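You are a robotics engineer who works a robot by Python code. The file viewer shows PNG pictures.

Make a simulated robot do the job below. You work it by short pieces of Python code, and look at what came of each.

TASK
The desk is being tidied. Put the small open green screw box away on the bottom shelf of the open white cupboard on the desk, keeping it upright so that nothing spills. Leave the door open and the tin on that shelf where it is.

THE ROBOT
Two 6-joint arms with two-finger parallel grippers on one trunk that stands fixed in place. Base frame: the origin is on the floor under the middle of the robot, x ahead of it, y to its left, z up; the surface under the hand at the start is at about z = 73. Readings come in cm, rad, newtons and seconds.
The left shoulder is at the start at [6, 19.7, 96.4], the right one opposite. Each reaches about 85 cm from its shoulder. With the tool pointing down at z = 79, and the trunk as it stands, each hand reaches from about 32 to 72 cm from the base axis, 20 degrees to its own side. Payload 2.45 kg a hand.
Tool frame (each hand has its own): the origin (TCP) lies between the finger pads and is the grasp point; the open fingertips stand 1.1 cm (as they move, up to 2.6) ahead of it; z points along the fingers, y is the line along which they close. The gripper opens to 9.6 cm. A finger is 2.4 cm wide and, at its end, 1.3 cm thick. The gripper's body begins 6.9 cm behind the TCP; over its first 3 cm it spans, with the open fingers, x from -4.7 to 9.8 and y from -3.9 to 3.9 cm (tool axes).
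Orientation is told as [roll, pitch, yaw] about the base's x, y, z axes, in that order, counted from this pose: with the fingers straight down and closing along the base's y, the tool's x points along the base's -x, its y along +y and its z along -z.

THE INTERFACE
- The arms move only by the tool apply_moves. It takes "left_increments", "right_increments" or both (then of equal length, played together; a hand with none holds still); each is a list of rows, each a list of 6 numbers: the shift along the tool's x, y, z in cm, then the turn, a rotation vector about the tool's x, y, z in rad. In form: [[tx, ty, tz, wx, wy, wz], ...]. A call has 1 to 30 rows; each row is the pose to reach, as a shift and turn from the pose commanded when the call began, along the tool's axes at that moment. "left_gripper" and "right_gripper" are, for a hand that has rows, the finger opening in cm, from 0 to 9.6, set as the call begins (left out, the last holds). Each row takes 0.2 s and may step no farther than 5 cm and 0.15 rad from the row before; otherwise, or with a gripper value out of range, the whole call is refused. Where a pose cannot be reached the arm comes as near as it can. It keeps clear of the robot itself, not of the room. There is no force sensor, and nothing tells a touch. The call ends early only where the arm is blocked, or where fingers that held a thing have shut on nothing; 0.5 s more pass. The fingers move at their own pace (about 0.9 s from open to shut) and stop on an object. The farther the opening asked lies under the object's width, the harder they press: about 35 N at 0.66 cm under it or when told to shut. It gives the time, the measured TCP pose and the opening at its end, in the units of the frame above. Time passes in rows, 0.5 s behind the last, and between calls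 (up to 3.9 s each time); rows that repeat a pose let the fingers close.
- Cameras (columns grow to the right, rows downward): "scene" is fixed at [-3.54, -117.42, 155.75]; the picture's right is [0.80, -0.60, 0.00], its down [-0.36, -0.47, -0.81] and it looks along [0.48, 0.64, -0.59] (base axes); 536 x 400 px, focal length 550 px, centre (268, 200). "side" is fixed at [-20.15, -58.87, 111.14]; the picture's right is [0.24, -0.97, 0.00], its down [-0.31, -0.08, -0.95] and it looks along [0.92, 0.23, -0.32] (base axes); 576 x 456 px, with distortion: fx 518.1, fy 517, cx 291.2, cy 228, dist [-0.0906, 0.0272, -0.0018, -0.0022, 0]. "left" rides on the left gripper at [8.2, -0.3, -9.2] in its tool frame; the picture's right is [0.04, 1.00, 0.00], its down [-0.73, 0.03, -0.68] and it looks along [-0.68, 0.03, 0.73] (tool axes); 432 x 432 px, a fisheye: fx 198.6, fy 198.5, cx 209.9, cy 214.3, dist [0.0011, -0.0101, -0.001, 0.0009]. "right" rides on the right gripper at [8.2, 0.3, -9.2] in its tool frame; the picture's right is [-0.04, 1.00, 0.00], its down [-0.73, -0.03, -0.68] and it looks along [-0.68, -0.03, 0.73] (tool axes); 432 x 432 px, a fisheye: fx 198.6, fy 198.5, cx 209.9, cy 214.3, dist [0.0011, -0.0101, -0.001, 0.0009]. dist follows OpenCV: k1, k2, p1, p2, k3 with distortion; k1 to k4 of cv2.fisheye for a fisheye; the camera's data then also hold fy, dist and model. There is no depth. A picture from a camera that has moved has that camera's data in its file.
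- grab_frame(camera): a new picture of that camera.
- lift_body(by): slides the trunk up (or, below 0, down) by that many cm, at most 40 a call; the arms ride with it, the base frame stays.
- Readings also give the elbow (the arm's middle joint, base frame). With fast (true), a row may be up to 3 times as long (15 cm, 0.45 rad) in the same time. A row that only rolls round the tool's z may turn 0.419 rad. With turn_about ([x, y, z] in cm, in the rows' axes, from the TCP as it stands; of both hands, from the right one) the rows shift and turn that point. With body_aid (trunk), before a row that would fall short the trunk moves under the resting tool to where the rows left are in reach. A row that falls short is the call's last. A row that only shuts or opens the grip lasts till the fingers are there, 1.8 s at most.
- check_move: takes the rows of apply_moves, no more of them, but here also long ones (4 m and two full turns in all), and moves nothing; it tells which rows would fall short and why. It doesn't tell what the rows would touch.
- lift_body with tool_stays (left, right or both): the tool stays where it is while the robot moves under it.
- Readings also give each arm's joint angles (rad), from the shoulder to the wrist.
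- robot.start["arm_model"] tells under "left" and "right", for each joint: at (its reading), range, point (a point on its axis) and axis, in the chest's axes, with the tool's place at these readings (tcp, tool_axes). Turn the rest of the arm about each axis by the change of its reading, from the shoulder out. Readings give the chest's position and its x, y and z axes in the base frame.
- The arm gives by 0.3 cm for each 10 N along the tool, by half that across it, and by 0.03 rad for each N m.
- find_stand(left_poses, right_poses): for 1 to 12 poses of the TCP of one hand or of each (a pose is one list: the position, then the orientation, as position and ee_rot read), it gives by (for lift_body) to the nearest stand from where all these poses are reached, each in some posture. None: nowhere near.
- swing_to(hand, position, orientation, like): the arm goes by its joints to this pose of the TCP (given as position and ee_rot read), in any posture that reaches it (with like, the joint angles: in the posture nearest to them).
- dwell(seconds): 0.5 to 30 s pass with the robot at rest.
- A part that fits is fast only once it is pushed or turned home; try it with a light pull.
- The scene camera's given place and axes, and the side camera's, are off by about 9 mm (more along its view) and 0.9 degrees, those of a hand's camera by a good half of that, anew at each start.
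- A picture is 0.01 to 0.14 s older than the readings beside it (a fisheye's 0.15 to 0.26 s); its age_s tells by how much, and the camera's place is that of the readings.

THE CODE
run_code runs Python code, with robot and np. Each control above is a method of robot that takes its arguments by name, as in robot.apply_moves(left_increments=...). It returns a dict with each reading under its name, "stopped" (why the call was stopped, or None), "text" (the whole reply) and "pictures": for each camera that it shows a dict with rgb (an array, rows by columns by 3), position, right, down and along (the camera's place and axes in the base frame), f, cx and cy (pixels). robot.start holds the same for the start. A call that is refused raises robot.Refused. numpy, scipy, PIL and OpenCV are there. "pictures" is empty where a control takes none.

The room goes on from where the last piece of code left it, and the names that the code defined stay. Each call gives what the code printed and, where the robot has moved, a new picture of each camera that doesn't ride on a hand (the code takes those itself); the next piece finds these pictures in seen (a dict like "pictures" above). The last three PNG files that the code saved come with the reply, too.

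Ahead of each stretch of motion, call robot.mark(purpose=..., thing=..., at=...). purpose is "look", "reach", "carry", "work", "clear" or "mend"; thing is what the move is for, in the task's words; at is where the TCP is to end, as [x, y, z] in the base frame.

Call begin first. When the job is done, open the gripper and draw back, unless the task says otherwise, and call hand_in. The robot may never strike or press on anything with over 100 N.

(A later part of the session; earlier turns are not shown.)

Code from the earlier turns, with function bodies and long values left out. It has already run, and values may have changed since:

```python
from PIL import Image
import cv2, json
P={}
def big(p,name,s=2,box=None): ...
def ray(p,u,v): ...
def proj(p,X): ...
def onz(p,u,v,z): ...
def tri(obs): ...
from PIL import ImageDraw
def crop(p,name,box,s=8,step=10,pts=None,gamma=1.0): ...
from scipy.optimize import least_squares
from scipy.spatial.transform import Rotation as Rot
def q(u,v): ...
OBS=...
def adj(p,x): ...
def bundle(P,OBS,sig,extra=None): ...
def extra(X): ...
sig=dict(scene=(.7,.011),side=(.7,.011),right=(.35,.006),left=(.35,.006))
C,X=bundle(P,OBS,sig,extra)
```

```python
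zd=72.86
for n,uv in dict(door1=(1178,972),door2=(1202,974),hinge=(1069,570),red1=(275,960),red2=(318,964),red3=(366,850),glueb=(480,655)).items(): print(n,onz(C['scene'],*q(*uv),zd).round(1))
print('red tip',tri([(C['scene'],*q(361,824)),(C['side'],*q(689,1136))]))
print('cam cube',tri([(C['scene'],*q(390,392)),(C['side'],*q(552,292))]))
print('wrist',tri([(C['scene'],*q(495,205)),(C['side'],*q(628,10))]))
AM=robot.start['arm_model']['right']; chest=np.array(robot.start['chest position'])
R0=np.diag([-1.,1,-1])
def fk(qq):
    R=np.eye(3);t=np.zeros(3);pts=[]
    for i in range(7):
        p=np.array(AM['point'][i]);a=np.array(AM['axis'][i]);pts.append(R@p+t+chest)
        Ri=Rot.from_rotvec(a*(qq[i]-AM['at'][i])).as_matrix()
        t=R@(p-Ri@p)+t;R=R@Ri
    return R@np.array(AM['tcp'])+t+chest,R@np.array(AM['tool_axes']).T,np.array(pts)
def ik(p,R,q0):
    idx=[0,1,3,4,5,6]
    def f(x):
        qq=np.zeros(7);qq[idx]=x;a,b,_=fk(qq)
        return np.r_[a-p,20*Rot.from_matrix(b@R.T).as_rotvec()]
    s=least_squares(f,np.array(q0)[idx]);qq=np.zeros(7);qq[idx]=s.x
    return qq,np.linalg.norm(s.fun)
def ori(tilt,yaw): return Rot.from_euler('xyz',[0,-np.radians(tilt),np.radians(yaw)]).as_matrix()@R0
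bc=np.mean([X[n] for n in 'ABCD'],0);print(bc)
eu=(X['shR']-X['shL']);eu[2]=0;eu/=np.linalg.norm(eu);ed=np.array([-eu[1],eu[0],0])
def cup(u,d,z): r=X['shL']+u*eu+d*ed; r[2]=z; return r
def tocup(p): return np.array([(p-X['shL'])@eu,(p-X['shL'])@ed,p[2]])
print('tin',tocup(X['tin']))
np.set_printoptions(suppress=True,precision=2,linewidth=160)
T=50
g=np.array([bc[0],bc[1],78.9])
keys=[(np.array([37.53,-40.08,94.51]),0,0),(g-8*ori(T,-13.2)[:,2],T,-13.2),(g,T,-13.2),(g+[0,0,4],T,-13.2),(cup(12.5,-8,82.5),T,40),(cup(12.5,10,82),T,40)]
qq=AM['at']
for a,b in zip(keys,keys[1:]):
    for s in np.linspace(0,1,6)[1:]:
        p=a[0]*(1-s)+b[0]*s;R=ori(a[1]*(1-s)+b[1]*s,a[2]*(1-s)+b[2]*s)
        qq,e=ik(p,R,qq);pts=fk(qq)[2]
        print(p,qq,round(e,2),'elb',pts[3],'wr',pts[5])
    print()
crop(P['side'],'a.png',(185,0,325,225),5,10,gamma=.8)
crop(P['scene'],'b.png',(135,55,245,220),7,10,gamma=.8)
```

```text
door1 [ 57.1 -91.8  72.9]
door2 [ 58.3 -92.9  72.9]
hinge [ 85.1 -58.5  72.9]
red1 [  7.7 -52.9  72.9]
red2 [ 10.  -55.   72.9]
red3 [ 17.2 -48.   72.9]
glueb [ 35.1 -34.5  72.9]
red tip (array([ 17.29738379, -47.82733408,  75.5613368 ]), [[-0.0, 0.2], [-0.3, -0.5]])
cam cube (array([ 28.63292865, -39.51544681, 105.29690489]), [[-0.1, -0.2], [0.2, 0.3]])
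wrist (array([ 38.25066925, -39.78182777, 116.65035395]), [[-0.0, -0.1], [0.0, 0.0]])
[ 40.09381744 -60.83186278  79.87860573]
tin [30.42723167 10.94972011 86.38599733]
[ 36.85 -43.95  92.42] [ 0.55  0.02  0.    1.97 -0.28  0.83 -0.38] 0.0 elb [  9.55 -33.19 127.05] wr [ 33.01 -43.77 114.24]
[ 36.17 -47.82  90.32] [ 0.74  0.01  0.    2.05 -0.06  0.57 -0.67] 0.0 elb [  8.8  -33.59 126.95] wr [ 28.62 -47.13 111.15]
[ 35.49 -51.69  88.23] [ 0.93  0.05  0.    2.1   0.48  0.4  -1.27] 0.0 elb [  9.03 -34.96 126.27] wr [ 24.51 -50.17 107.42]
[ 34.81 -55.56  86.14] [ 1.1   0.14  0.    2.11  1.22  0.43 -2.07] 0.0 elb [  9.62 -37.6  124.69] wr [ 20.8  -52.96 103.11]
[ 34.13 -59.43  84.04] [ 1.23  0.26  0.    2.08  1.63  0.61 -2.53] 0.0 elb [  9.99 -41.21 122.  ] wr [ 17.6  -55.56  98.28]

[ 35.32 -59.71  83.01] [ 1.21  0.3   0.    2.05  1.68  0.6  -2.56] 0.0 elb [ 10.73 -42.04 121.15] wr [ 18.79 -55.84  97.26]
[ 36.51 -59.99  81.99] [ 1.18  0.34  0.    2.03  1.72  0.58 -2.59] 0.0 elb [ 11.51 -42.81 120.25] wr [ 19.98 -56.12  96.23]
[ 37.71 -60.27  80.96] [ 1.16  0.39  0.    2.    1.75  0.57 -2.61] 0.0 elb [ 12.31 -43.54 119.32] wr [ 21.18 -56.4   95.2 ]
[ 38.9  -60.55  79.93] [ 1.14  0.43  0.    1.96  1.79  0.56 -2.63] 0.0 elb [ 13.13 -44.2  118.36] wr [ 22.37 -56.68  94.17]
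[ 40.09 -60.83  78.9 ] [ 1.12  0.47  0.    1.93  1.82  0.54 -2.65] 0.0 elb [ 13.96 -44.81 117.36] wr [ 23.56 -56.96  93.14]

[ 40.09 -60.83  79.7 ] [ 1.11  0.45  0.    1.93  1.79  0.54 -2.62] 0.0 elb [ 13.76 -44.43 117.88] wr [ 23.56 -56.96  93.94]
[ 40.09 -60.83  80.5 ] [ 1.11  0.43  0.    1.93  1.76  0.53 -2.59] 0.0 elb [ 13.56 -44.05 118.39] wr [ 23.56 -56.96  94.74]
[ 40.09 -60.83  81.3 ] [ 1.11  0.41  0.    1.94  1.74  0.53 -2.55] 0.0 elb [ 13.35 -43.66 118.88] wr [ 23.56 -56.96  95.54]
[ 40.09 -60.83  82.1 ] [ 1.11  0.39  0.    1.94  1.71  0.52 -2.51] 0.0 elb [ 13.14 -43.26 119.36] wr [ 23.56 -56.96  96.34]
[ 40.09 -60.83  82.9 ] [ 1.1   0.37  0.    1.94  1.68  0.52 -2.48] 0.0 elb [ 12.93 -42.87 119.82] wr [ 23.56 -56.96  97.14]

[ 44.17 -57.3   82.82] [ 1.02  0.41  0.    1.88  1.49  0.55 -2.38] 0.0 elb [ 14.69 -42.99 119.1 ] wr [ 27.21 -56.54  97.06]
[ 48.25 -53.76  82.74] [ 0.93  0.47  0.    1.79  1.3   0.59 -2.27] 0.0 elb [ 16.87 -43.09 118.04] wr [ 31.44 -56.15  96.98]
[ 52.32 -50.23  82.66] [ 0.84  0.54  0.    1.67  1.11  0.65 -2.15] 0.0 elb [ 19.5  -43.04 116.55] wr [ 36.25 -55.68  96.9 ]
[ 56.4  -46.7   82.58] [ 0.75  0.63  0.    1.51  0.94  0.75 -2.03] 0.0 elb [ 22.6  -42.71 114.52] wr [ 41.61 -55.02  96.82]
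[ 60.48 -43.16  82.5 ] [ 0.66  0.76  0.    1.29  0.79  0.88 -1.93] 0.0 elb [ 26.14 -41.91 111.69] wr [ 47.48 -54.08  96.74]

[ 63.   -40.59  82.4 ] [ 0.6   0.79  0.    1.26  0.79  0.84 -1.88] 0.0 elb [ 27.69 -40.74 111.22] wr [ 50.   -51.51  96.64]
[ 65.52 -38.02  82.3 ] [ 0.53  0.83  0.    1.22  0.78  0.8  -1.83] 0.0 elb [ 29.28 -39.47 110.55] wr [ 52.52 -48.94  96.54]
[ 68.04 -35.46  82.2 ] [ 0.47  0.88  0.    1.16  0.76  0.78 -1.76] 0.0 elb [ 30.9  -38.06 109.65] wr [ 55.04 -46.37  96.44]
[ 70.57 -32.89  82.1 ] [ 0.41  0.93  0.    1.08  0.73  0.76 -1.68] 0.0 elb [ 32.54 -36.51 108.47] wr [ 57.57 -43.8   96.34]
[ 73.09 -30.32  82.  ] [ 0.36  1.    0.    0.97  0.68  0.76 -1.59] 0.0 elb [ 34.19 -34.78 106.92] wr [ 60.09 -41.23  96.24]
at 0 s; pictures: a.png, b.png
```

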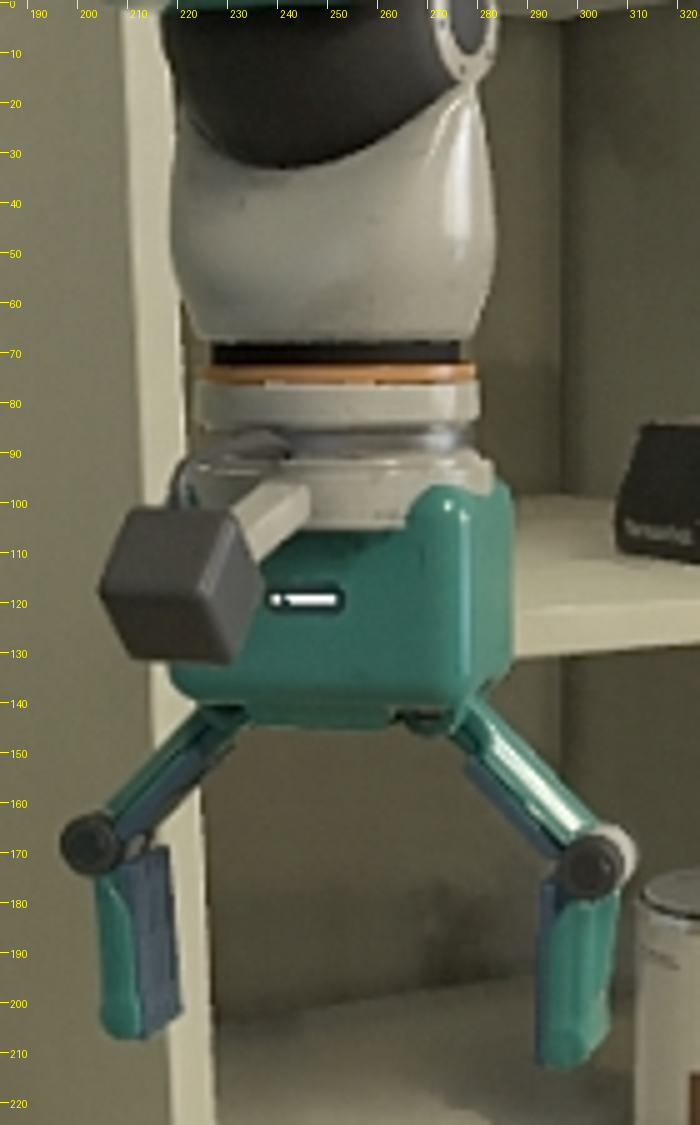

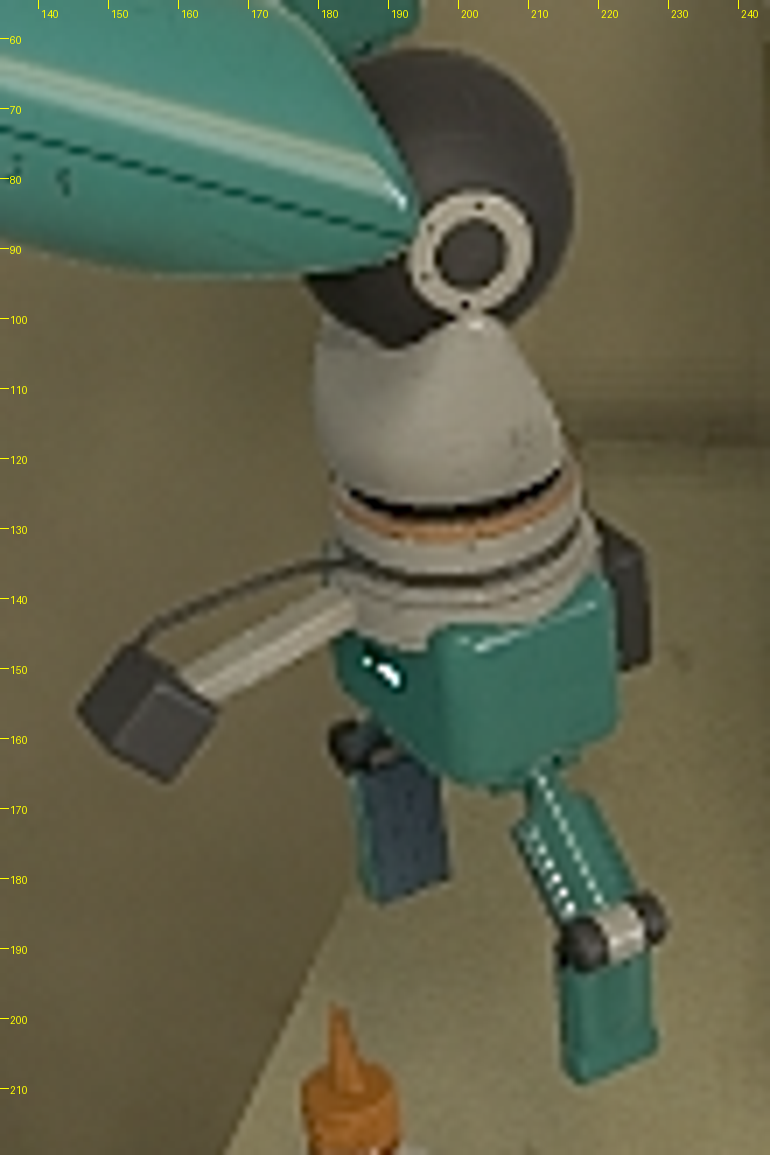

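```python
for c in ['scene','side','right']:
    print(c,proj(C[c],[[36.33,-35.29,93.41],[38.73,-35.29,93.41],[36.33,-44.87,93.41],[38.73,-44.87,93.41]]).round(1).tolist())
print('seen right',q(718,468),q(697,533),q(337,479),q(362,546))
cmd=[np.array(robot.start['right_position']),Rot.from_euler('xyz',robot.start['right_ee_rot']).as_matrix()@R0]
def rows(poses):
    return [list(map(float,np.r_[cmd[1].T@(p-cmd[0]),Rot.from_matrix(cmd[1].T@R).as_rotvec()])) for p,R in poses]
def go(poses,grip=None):
    kw={} if grip is None else dict(right_gripper=grip)
    r=robot.apply_moves(right_increments=rows(poses),**kw)
    cmd[0],cmd[1]=poses[-1][0].copy(),poses[-1][1].copy()
    print('stopped',r['stopped'],'t',r['t'],'aim',cmd[0],'pos',r['right_position'],'rot deg',np.degrees(r['right_ee_rot']),'gap',r['right_finger_gap'],'q',r['right_joint angles'],'chest',r['chest position'])
    return r
def ease(n):
    t=np.arange(1,n+1)/n; return t*t*(3-2*t)
g=np.array([bc[0],bc[1],79.1]);yaw0=-13.2
pre=g-7*ori(T,yaw0)[:,2]
p0=cmd[0].copy()
def bez(c,s):
    c=[np.array(x,float) for x in c]
    while len(c)>1: c=[a*(1-s)+b*s for a,b in zip(c,c[1:])]
    return c[0]
path1=[(bez([p0,p0+[-1,-8,0],pre-5*ori(T,yaw0)[:,2],pre],s),ori(T*s,yaw0*s)) for s in ease(16)]
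print(robot.check_move(right_increments=rows(path1+[(g,ori(T,yaw0)),(g+[0,0,4],ori(T,yaw0)),(cup(12.5,-8,82.8),ori(T,45)),(cup(12.5,10,82),ori(T,45)),(cup(12.5,10,80.5),ori(T,45))]))['text'])
```

```text
scene [[188.7, 185.1], [199.0, 180.9], [214.3, 208.2], [225.0, 203.5]]
side [[215.6, 208.3], [222.8, 203.1], [292.4, 213.5], [297.2, 208.0]]
right [[279.9, 181.2], [274.0, 208.9], [133.4, 186.8], [142.4, 213.2]]
seen right (286.7, 186.7) (278.3, 212.7) (134.3, 191.1) (144.3, 217.9)
every row is in reach
at 0 s; pictures: scene, side
```

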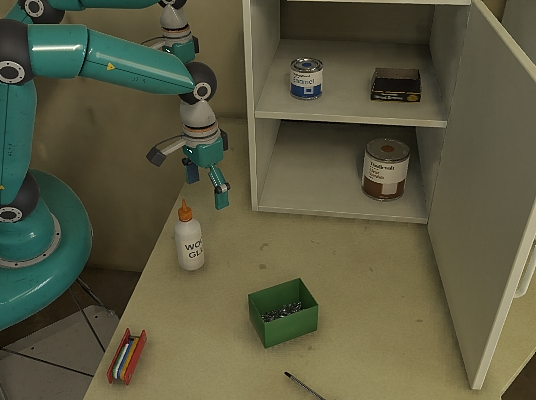

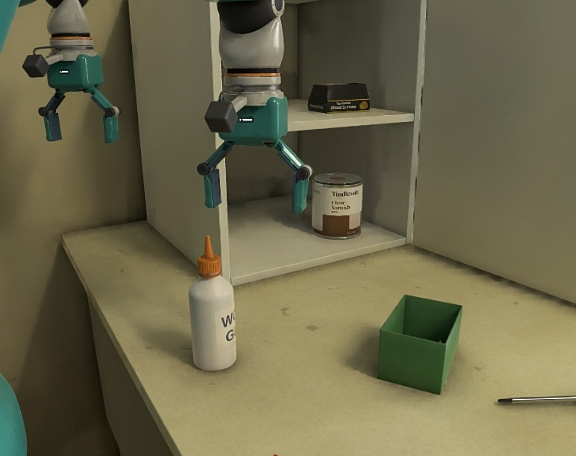

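```python
robot.mark(purpose='reach',thing='small open green screw box',at=[float(x) for x in g])
r=go(path1,9.6)
P1={c:robot.grab_frame(camera=c)['pictures'][c] for c in ['scene','side','right']}
corn=[X[n] for n in ['A','B','C','D','A0','B0']]
print(proj(P1['right'],corn))
crop(P1['right'],'a.png',(80,20,340,300),4,20,pts=proj(P1['right'],corn),gamma=.7)
crop(P1['scene'],'b.png',(170,200,340,360),6,10,gamma=.8)
crop(P1['side'],'c.png',(320,200,520,420),5,10,gamma=.8)
```

```text
stopped None t 4.1 aim [ 34.87 -59.61  83.6 ] pos [34.66, -59.46, 83.85] rot deg [ -0.29 -49.96 -13.29] gap 9.58 q [1.216, 0.265, 0.0, 2.077, 1.646, 0.6, -2.532] chest [0.03, 0.03, 96.27]
[[265.03 147.55]
 [147.49 152.23]
 [177.1  175.05]
 [243.11 173.01]
 [254.64  65.42]
 [152.91  70.85]]
at 4 s; pictures: scene, side, a.png, b.png, c.png
```

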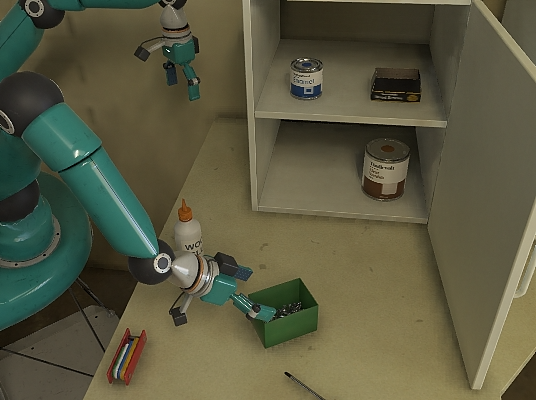

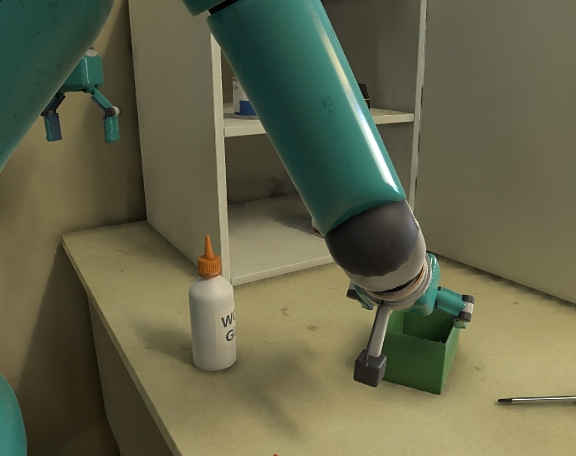

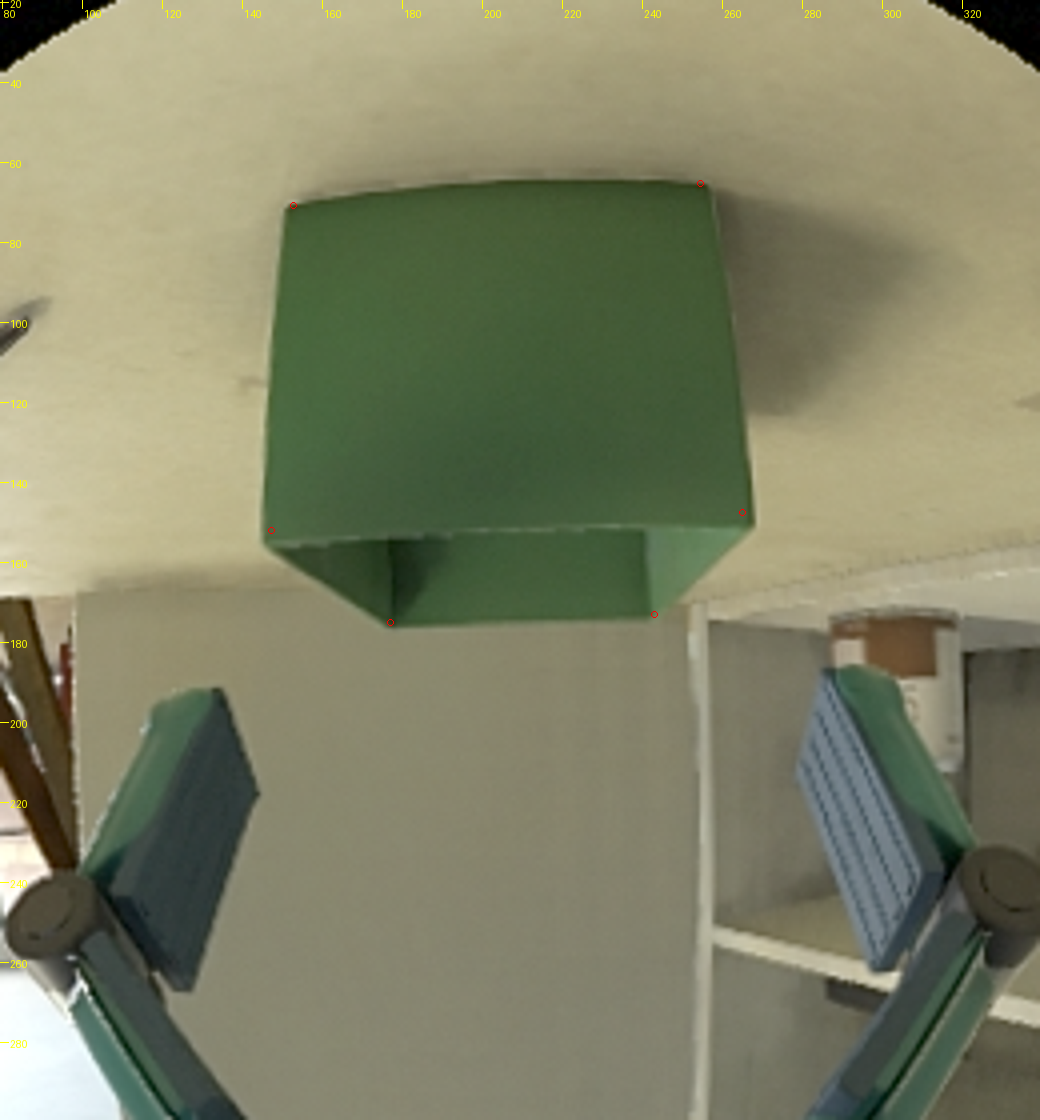

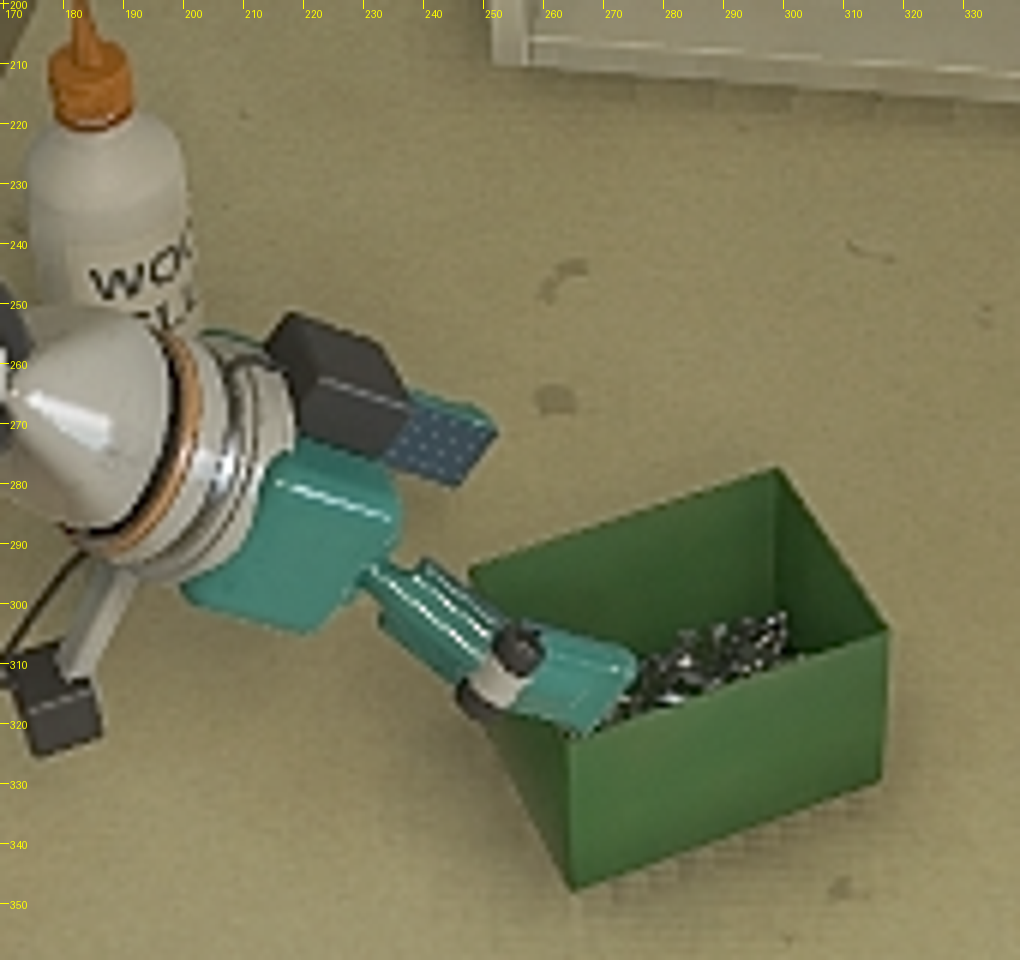

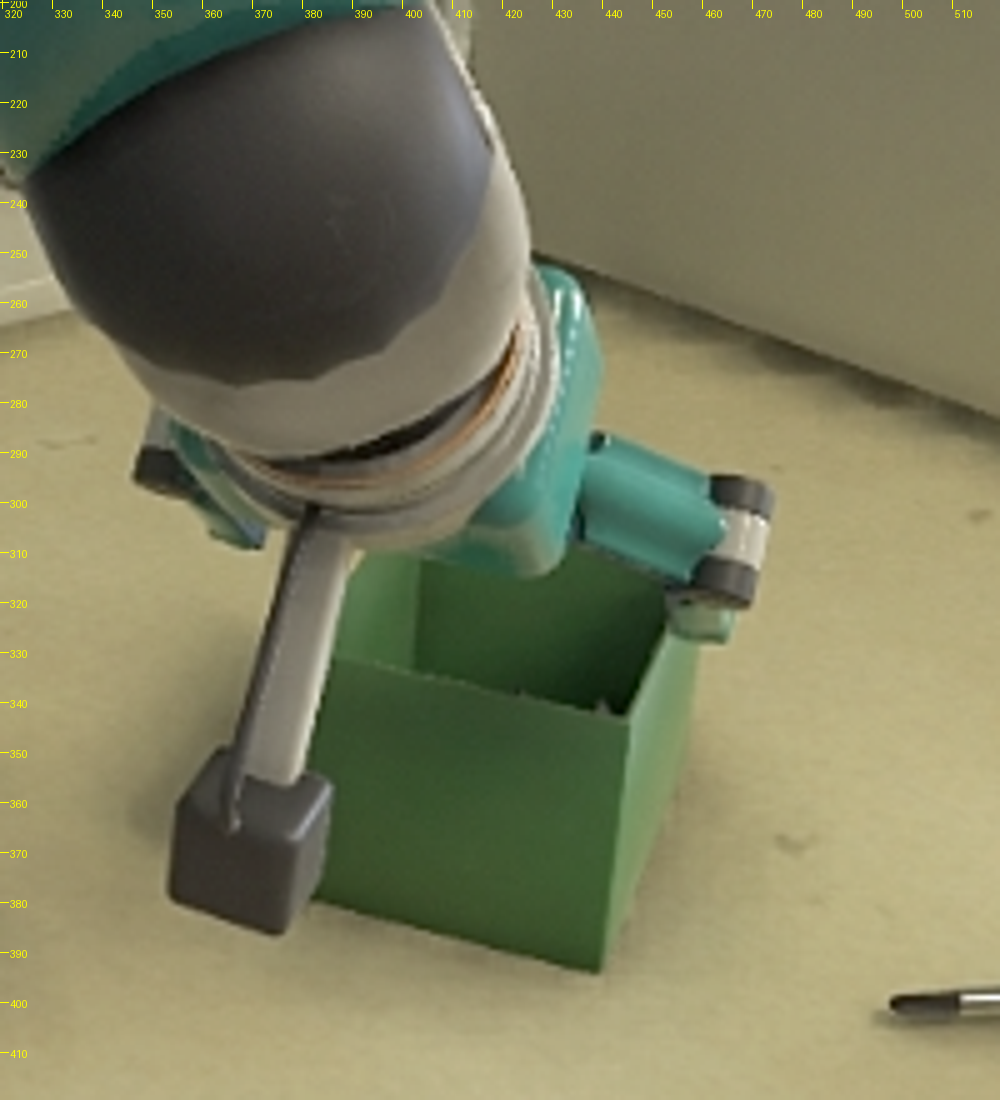

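```python
def pose_of(r): return np.array(r['right_position']),Rot.from_euler('xyz',r['right_ee_rot']).as_matrix()@R0
f0=fk(AM['at']);f1=fk(r['right_joint angles']);print(f0[0],f1[0])
off=np.array([-.18,.17,.28])
tool=[(np.array([37.53,-40.08,94.51])+off,R0),(cmd[0]+off,pose_of(r)[1])]
pp,RR=pose_of(robot.start)
camT=dict(P['right']);
print(RR.T@(P['right']['position']-pp), tool[0][1].T@(P['right']['position']-tool[0][0]), tool[1][1].T@(P1['right']['position']-tool[1][0]))
camT['position']=np.array([8.2,.3,-9.2])
for k in ['right','down','along']: camT[k]=R0.T@P['right'][k]; print(camT[k]*100,100*tool[1][1].T@P1['right'][k])
def mount(cT,p,R):
    n=dict(cT);n['position']=p+R@cT['position']
    for k in ['right','down','along']: n[k]=R@cT[k]
    return n
O2={k:dict(v) for k,v in OBS.items()}
for n,uv in dict(A=(268,150.3),B=(145,155.5),C=(176.7,176.3),D=(242.5,173.8),A0=(257.3,66),B0=(150.8,71),shR=(256.5,174),upR=(257.5,251),upRb=(257.5,255.5)).items():
    if n in('upR','upRb'): continue
    O2[n]['r1']=uv
O2['upRb']['r1']=(257.5,251);O2['upR']['r1']=(257.5,255.5)
del O2['shL']['right'],O2['shR']['right']
tips={(1,1):dict(right=(286.7,186.7),scene=(188.7,183.7),side=(212.7,207.3),scene1=(245.3,280.8)),(-1,1):dict(right=(278.3,212.7),scene=(198.7,180),side=(221,202.5),scene1=(252.5,271.3)),(1,-1):dict(right=(134.3,191.1),side=(291.7,212)),(-1,-1):dict(right=(144.3,217.9))}
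names=list(O2)
def unpack(x):
    cT=adj(camT,x[18:24])
    tl=[(tool[i][0]+x[24+6*i:27+6*i],Rot.from_rotvec(x[27+6*i:30+6*i]).as_matrix()@tool[i][1]) for i in range(2)]
    Cc=dict(scene=adj(P['scene'],x[:6]),side=adj(P['side'],x[6:12]),left=adj(P['left'],x[12:18]),right=mount(cT,*tl[0]),r1=mount(cT,*tl[1]))
    return Cc,dict(zip(names,x[39:].reshape(-1,3))),cT,tl,np.array([1.1,4.8,1.1])+x[36:39]
sg=np.repeat([.7,.011,.7,.011,.35,.007,.3,.007,.08,.003,.08,.003,.1],3)
def f(x):
    Cc,Xx,cT,tl,tp=unpack(x);res=list(x[:39]/sg)
    for n in names:
        for c,uv in O2[n].items(): res+=list((proj(Cc[c],Xx[n])[0]-uv)/.6)
    for (a,b),o in tips.items():
        for c,uv in o.items():
            i=int(c=='scene1');W=tl[i][0]+tl[i][1]@(tp*[a,b,1]);res+=list((proj(Cc[c.rstrip('1')],W)[0]-uv)/.8)
    return np.array(res+extra(Xx))
s=least_squares(f,np.r_[np.zeros(39),np.ravel([X[n] for n in names])],loss='soft_l1',f_scale=2)
C2,X2,cT,tl,tp=unpack(s.x);print(s.x[:39]/sg,tp,np.abs(s.fun).max())
for n in names: print(n,X2[n])
bc2=np.mean([X2[n] for n in 'ABCD'],0);print('centre',bc2,'tool',tl[1][0],'in tool',tl[1][1].T@(bc2-tl[1][0]))
for n in 'ABCD':print(n,tl[1][1].T@(X2[n]-tl[1][0]))
for a,b in ['AB','BC','CD','DA',('shL','shR')]:
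    d=X2[b]-X2[a];print(a,b,np.linalg.norm(d).round(2),np.degrees(np.arctan2(d[1],d[0])).round(1))
```

```text
[ 37.38 -39.89  94.84] [ 34.67 -59.36  84.06]
[ 8.13  0.63 -9.31] [ 7.95  0.43 -9.03] [ 8.15  0.37 -9.28]
[-3.92 99.93 -0.1 ] [-3.86 99.93 -0.14]
[-73.39  -2.94 -67.86] [-73.45  -2.94 -67.78]
[-67.8   -2.59  73.45] [-67.75  -2.51  73.51]
[-0.3  -0.05  0.47  0.89  1.67  0.25  0.1   0.04 -0.14  0.56  0.16 -0.27 -0.7  -0.21  0.49  0.05  0.05  0.09  0.35 -0.25  0.84 -0.5  -1.2  -0.13  0.6  -0.21
 -0.33 -0.4  -0.35 -0.4  -0.41  0.26  0.18 -0.1  -0.09  0.62  0.86  0.94 -0.44] [1.19 4.89 1.06] 1.717016112306169
A [ 35.44 -55.75  80.  ]
B [ 33.68 -63.45  80.01]
C [ 44.14 -65.88  79.99]
D [ 45.94 -58.3   79.98]
A0 [ 35.46 -55.76  73.07]
B0 [ 33.65 -63.46  73.07]
shL [ 57.18 -28.58  74.52]
shR [ 85.61 -57.29  74.52]
glue [ 34.62 -34.64  90.66]
stain [ 46.11 -45.29  73.09]
sd [ 33.12 -70.    73.51]
tin [ 86.22 -42.3   86.52]
upR [ 85.87 -57.34 100.43]
upRb [ 85.91 -57.41  98.94]
cupFL [ 56.11 -27.51  73.03]
cupBL [88.06  4.75 73.12]
deskc [74.32 19.04 73.05]
centre [ 39.8  -60.84  80.  ] tool [ 34.66 -59.42  83.89] in tool [-0.44 -0.18  6.59]
A [3.03 3.76 2.43]
B [ 2.99 -4.13  2.49]
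C [-3.89 -4.07 10.73]
D [-3.9   3.72 10.71]
A B 7.89 -102.9
B C 10.73 -13.1
C D 7.79 76.6
D A 10.8 166.4
shL shR 40.4 -45.3
at 4 s; pictures: none, as the robot has not moved
```

```python
cmd[0]=np.array([34.66,-59.43,83.88])
X=X2
eu=np.array([np.cos(np.radians(-45)),np.sin(np.radians(-45)),0]);ed=np.array([-eu[1],eu[0],0])
g=np.array([39.7,-60.82,79.15]);Rg=ori(T,yaw0);p0=cmd[0].copy()
robot.mark(purpose='reach',thing='small open green screw box',at=[float(x) for x in g])
r=go([(p0+(g-p0)*s,Rg) for s in ease(6)])
r=go([(g,Rg)],7.1)
def snap(): return {c:robot.grab_frame(camera=c)['pictures'][c] for c in ['scene','side','right']}
P2=snap()
crop(P2['right'],'a.png',(40,20,380,340),3,20,gamma=.7)
crop(P2['scene'],'b.png',(180,240,340,370),6,10,gamma=.8)
crop(P2['side'],'c.png',(320,230,520,430),5,10,gamma=.8)
```

```text
stopped None t 5.9 aim [ 39.7  -60.82  79.15] pos [39.76, -60.86, 79.11] rot deg [ -0.29 -49.96 -13.29] gap 9.58 q [1.124, 0.452, 0.0, 1.941, 1.808, 0.545, -2.646] chest [0.03, 0.03, 96.27]
stopped None t 6.7 aim [ 39.7  -60.82  79.15] pos [39.77, -60.77, 79.17] rot deg [ -0.29 -49.96 -13.24] gap 7.84 q [1.124, 0.45, 0.0, 1.941, 1.803, 0.545, -2.641] chest [0.03, 0.03, 96.27]
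at 7 s; pictures: scene, side, a.png, b.png, c.png
```

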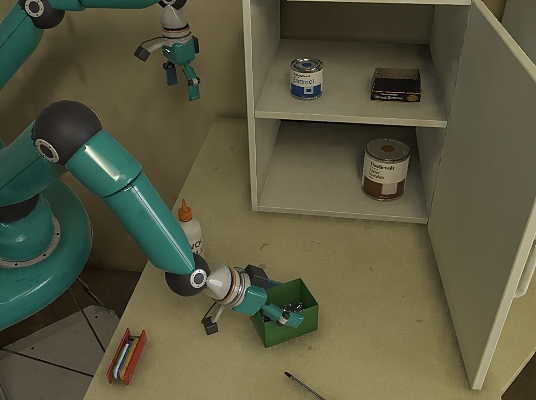

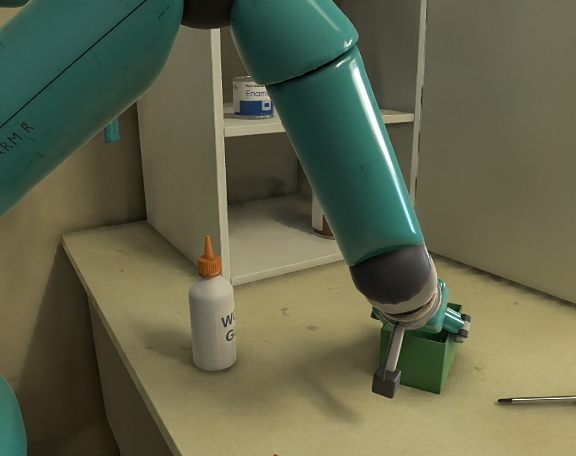

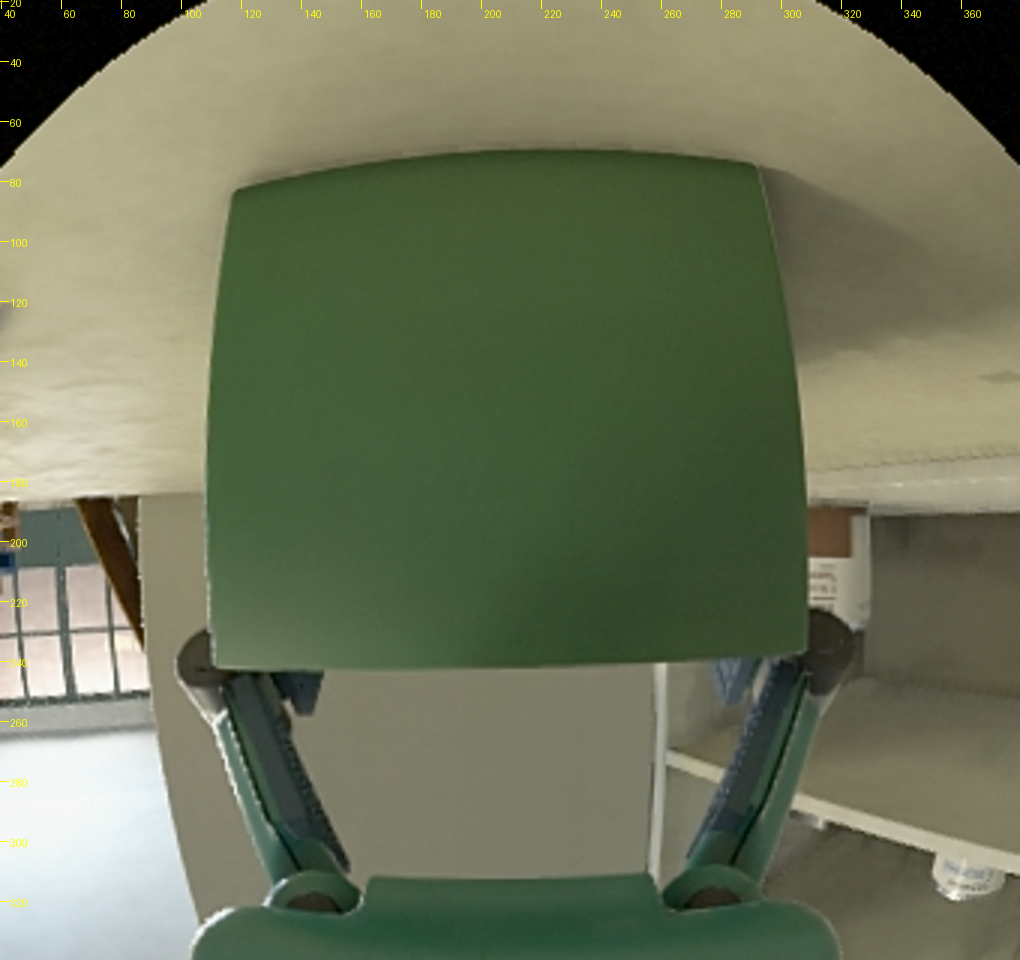

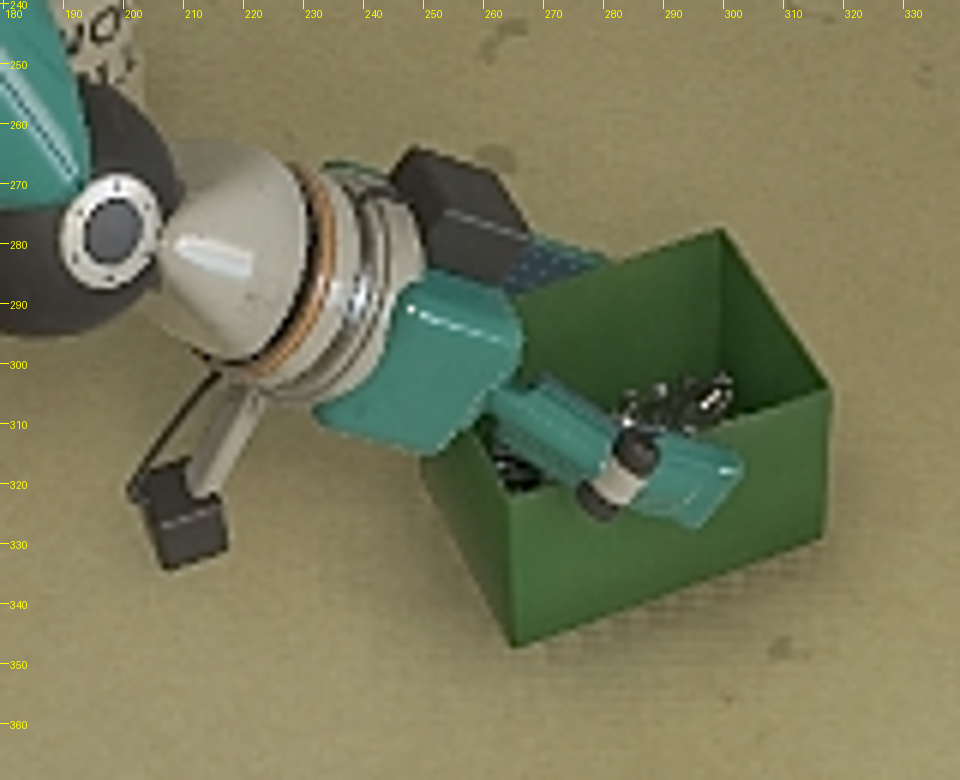

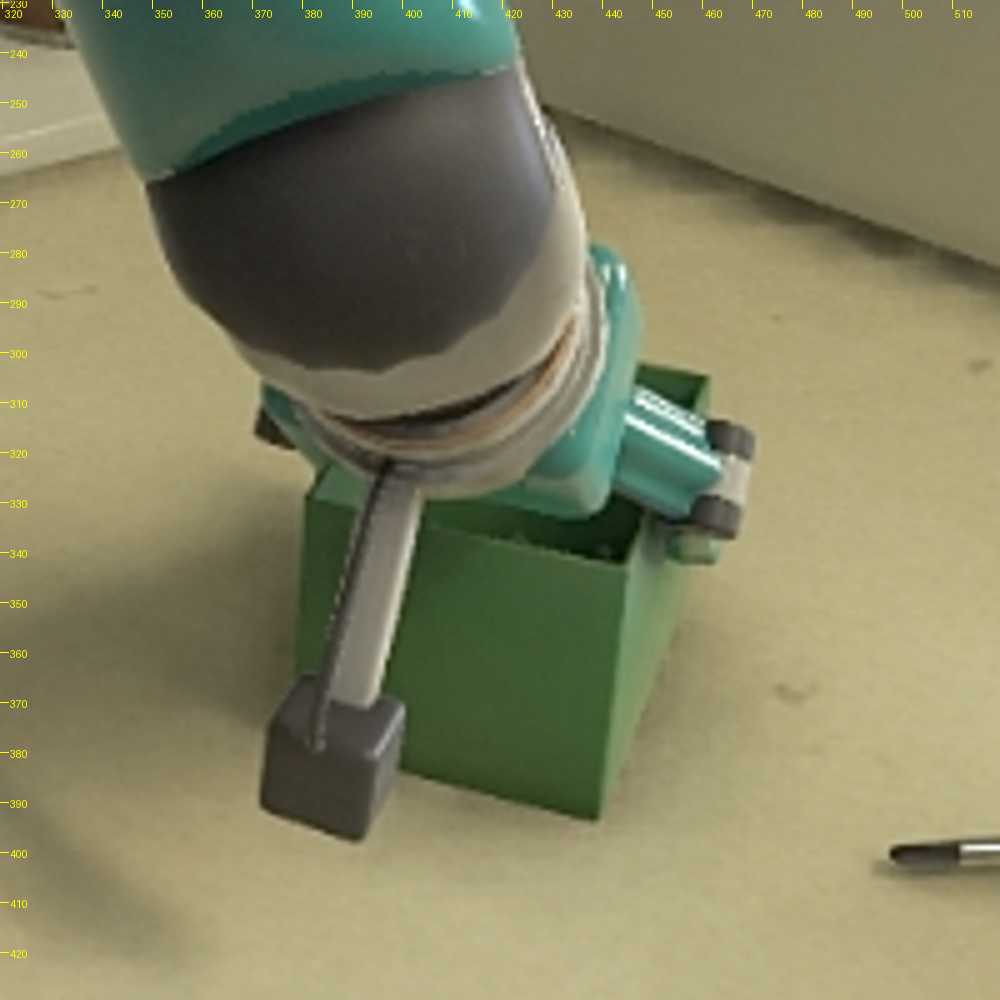

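```python
U=12.5;yaw1=45
front=cup(U,-8,82.8);place=cup(U,10,80.55)
p0=cmd[0].copy()
def sm(x): x=np.clip(x,0,1);return x*x*(3-2*x)
path2=[(bez([p0,p0+[0,0,6],p0+[5,1,5],front-8*ed+[0,0,.7],front],s),ori(T,yaw0+(yaw1-yaw0)*sm((s-.1)/.9))) for s in ease(22)]
path3=[(bez([front,cup(U,2,82.6),cup(U,10,82.6),place],s),ori(T,yaw1)) for s in ease(15)]
def segd(p,a,b):
    t=np.clip((p-a)@(b-a)/((b-a)@(b-a)),0,1);return np.linalg.norm(p-a-t*(b-a))
qq=r['right_joint angles'];ok=True
for p,R in path2+path3:
    qq,e=ik(p,R,qq);pts=fk(qq)[2]
    dg=min(segd(X['glue'],a,b) for a,b in [(pts[1],pts[3]),(pts[3],pts[5]),(pts[5],p)])
    de=min(segd(cup(u,0,98.9),a,b) for u in range(0,41) for a,b in [(pts[3],pts[5]),(pts[5],p)])
    dw=min(segd(cup(0,0,z),a,b) for z in range(73,125) for a,b in [(pts[3],pts[5]),(pts[5],p)])
    print(p,tocup(p),round(e,2),'glue %.1f shelf edge %.1f wall %.1f'%(dg,de,dw))
    ok&=dg>10 and de>6 and dw>8 and e<.05
chk=robot.check_move(right_increments=rows(path2))['text'];print(ok,chk)
if ok and 'every row' in chk:
    robot.mark(purpose='carry',thing='small open green screw box',at=[float(x) for x in place])
    r=go(path2)
    P3=snap()
    Ch=mount(cT,*pose_of(r))
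    crop(P3['right'],'a.png',(0,0,432,432),2.5,20,gamma=.7,pts=proj(Ch,[cup(u,0,z) for u in(0,3,6,20,25,30,40.4) for z in (74.5,98.9)]+[cup(0,0,z) for z in (80,86,92)]))
    crop(P3['scene'],'b.png',(200,80,450,280),4,20,gamma=.8)
    crop(P3['side'],'c.png',(190,100,440,330),4,20,gamma=.8)
```

```text
[ 39.7  -60.82  79.29] [ 10.44 -35.16  79.29] 0.0 glue 24.4 shelf edge 40.3 wall 36.7
[ 39.72 -60.82  79.69] [ 10.45 -35.14  79.69] 0.0 glue 24.4 shelf edge 40.1 wall 36.7
[ 39.78 -60.8   80.26] [ 10.48 -35.09  80.26] 0.0 glue 24.3 shelf edge 39.7 wall 36.6
[ 39.93 -60.75  80.94] [ 10.55 -34.95  80.94] 0.0 glue 24.2 shelf edge 39.3 wall 36.5
[ 40.22 -60.64  81.64] [ 10.68 -34.67  81.64] 0.0 glue 24.1 shelf edge 38.7 wall 36.3
[ 40.69 -60.43  82.3 ] [ 10.86 -34.18  82.3 ] 0.0 glue 24.0 shelf edge 38.0 wall 35.9
[ 41.39 -60.06  82.87] [ 11.09 -33.43  82.87] 0.0 glue 24.0 shelf edge 37.1 wall 35.2
[ 42.33 -59.49  83.3 ] [ 11.36 -32.36  83.3 ] 0.0 glue 24.0 shelf edge 35.9 wall 34.3
[ 43.53 -58.69  83.61] [ 11.64 -30.94  83.61] 0.0 glue 23.9 shelf edge 34.5 wall 33.1
[ 44.97 -57.63  83.78] [ 11.91 -29.17  83.78] 0.0 glue 23.8 shelf edge 32.9 wall 31.5
[ 46.62 -56.31  83.84] [ 12.14 -27.08  83.84] 0.0 glue 23.6 shelf edge 31.0 wall 29.7
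[ 48.41 -54.78  83.81] [ 12.33 -24.73  83.81] 0.0 glue 23.4 shelf edge 29.0 wall 27.6
[ 50.28 -53.1   83.72] [ 12.46 -22.22  83.72] 0.0 glue 23.3 shelf edge 26.9 wall 25.5
[ 52.14 -51.33  83.59] [ 12.53 -19.65  83.59] 0.0 glue 23.2 shelf edge 24.9 wall 23.3
[ 53.94 -49.59  83.45] [ 12.56 -17.15  83.45] 0.0 glue 22.9 shelf edge 23.1 wall 21.3
[ 55.58 -47.94  83.3 ] [ 12.56 -14.82  83.3 ] 0.0 glue 22.0 shelf edge 21.5 wall 19.4
[ 57.02 -46.48  83.16] [ 12.54 -12.77  83.16] 0.0 glue 21.2 shelf edge 20.3 wall 17.9
[ 58.22 -45.25  83.04] [ 12.52 -11.06  83.04] 0.0 glue 20.5 shelf edge 19.3 wall 16.7
[ 59.15 -44.3   82.94] [12.51 -9.72 82.94] 0.0 glue 20.0 shelf edge 18.5 wall 15.8
[ 59.82 -43.62  82.87] [12.5  -8.77 82.87] 0.0 glue 19.6 shelf edge 17.9 wall 15.3
[ 60.23 -43.21  82.82] [12.5  -8.19 82.82] 0.0 glue 19.4 shelf edge 17.6 wall 14.9
[ 60.36 -43.07  82.8 ] [12.5 -8.  82.8] 0.0 glue 19.3 shelf edge 17.5 wall 14.8
[ 60.63 -42.8   82.79] [12.5  -7.62 82.79] 0.0 glue 19.2 shelf edge 17.2 wall 14.6
[ 61.38 -42.05  82.77] [12.5  -6.56 82.77] 0.0 glue 18.8 shelf edge 16.6 wall 14.1
[ 62.52 -40.92  82.74] [12.5  -4.95 82.74] 0.0 glue 18.3 shelf edge 15.6 wall 13.4
[ 63.93 -39.51  82.7 ] [12.5  -2.95 82.7 ] 0.0 glue 17.7 shelf edge 14.3 wall 12.8
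[ 65.5  -37.93  82.65] [12.5  -0.73 82.65] 0.0 glue 17.1 shelf edge 12.9 wall 12.5
[ 67.12 -36.32  82.57] [12.5   1.55 82.57] 0.0 glue 16.5 shelf edge 11.5 wall 12.5
[ 68.66 -34.77  82.45] [12.5   3.74 82.45] 0.0 glue 15.9 shelf edge 10.2 wall 12.5
[ 70.04 -33.4   82.28] [12.5   5.69 82.28] 0.0 glue 15.3 shelf edge 9.1 wall 12.5
[ 71.17 -32.26  82.05] [12.5   7.29 82.05] 0.0 glue 14.7 shelf edge 8.2 wall 12.5
[ 72.02 -31.41  81.77] [12.5   8.49 81.77] 0.0 glue 14.2 shelf edge 7.7 wall 12.5
[ 72.59 -30.85  81.45] [12.5   9.29 81.45] 0.0 glue 13.8 shelf edge 7.4 wall 12.5
[ 72.91 -30.53  81.13] [12.5   9.75 81.13] 0.0 glue 13.4 shelf edge 7.4 wall 12.4
[ 73.05 -30.39  80.83] [12.5   9.94 80.83] 0.0 glue 13.2 shelf edge 7.5 wall 12.2
[ 73.09 -30.35  80.63] [12.5  10.   80.63] 0.0 glue 13.0 shelf edge 7.6 wall 12.2
[ 73.09 -30.35  80.55] [12.5  10.   80.55] 0.0 glue 13.0 shelf edge 7.6 wall 12.2
True every row is in reach
stopped None t 11.7 aim [ 60.36 -43.07  82.8 ] pos [60.56, -43.08, 82.67] rot deg [  0.17 -49.68  45.03] gap 7.74 q [0.66, 0.789, 0.0, 1.196, 0.726, 0.993, -1.915] chest [0.06, 0.02, 96.27]
at 12 s; pictures: scene, side, a.png, b.png, c.png
```

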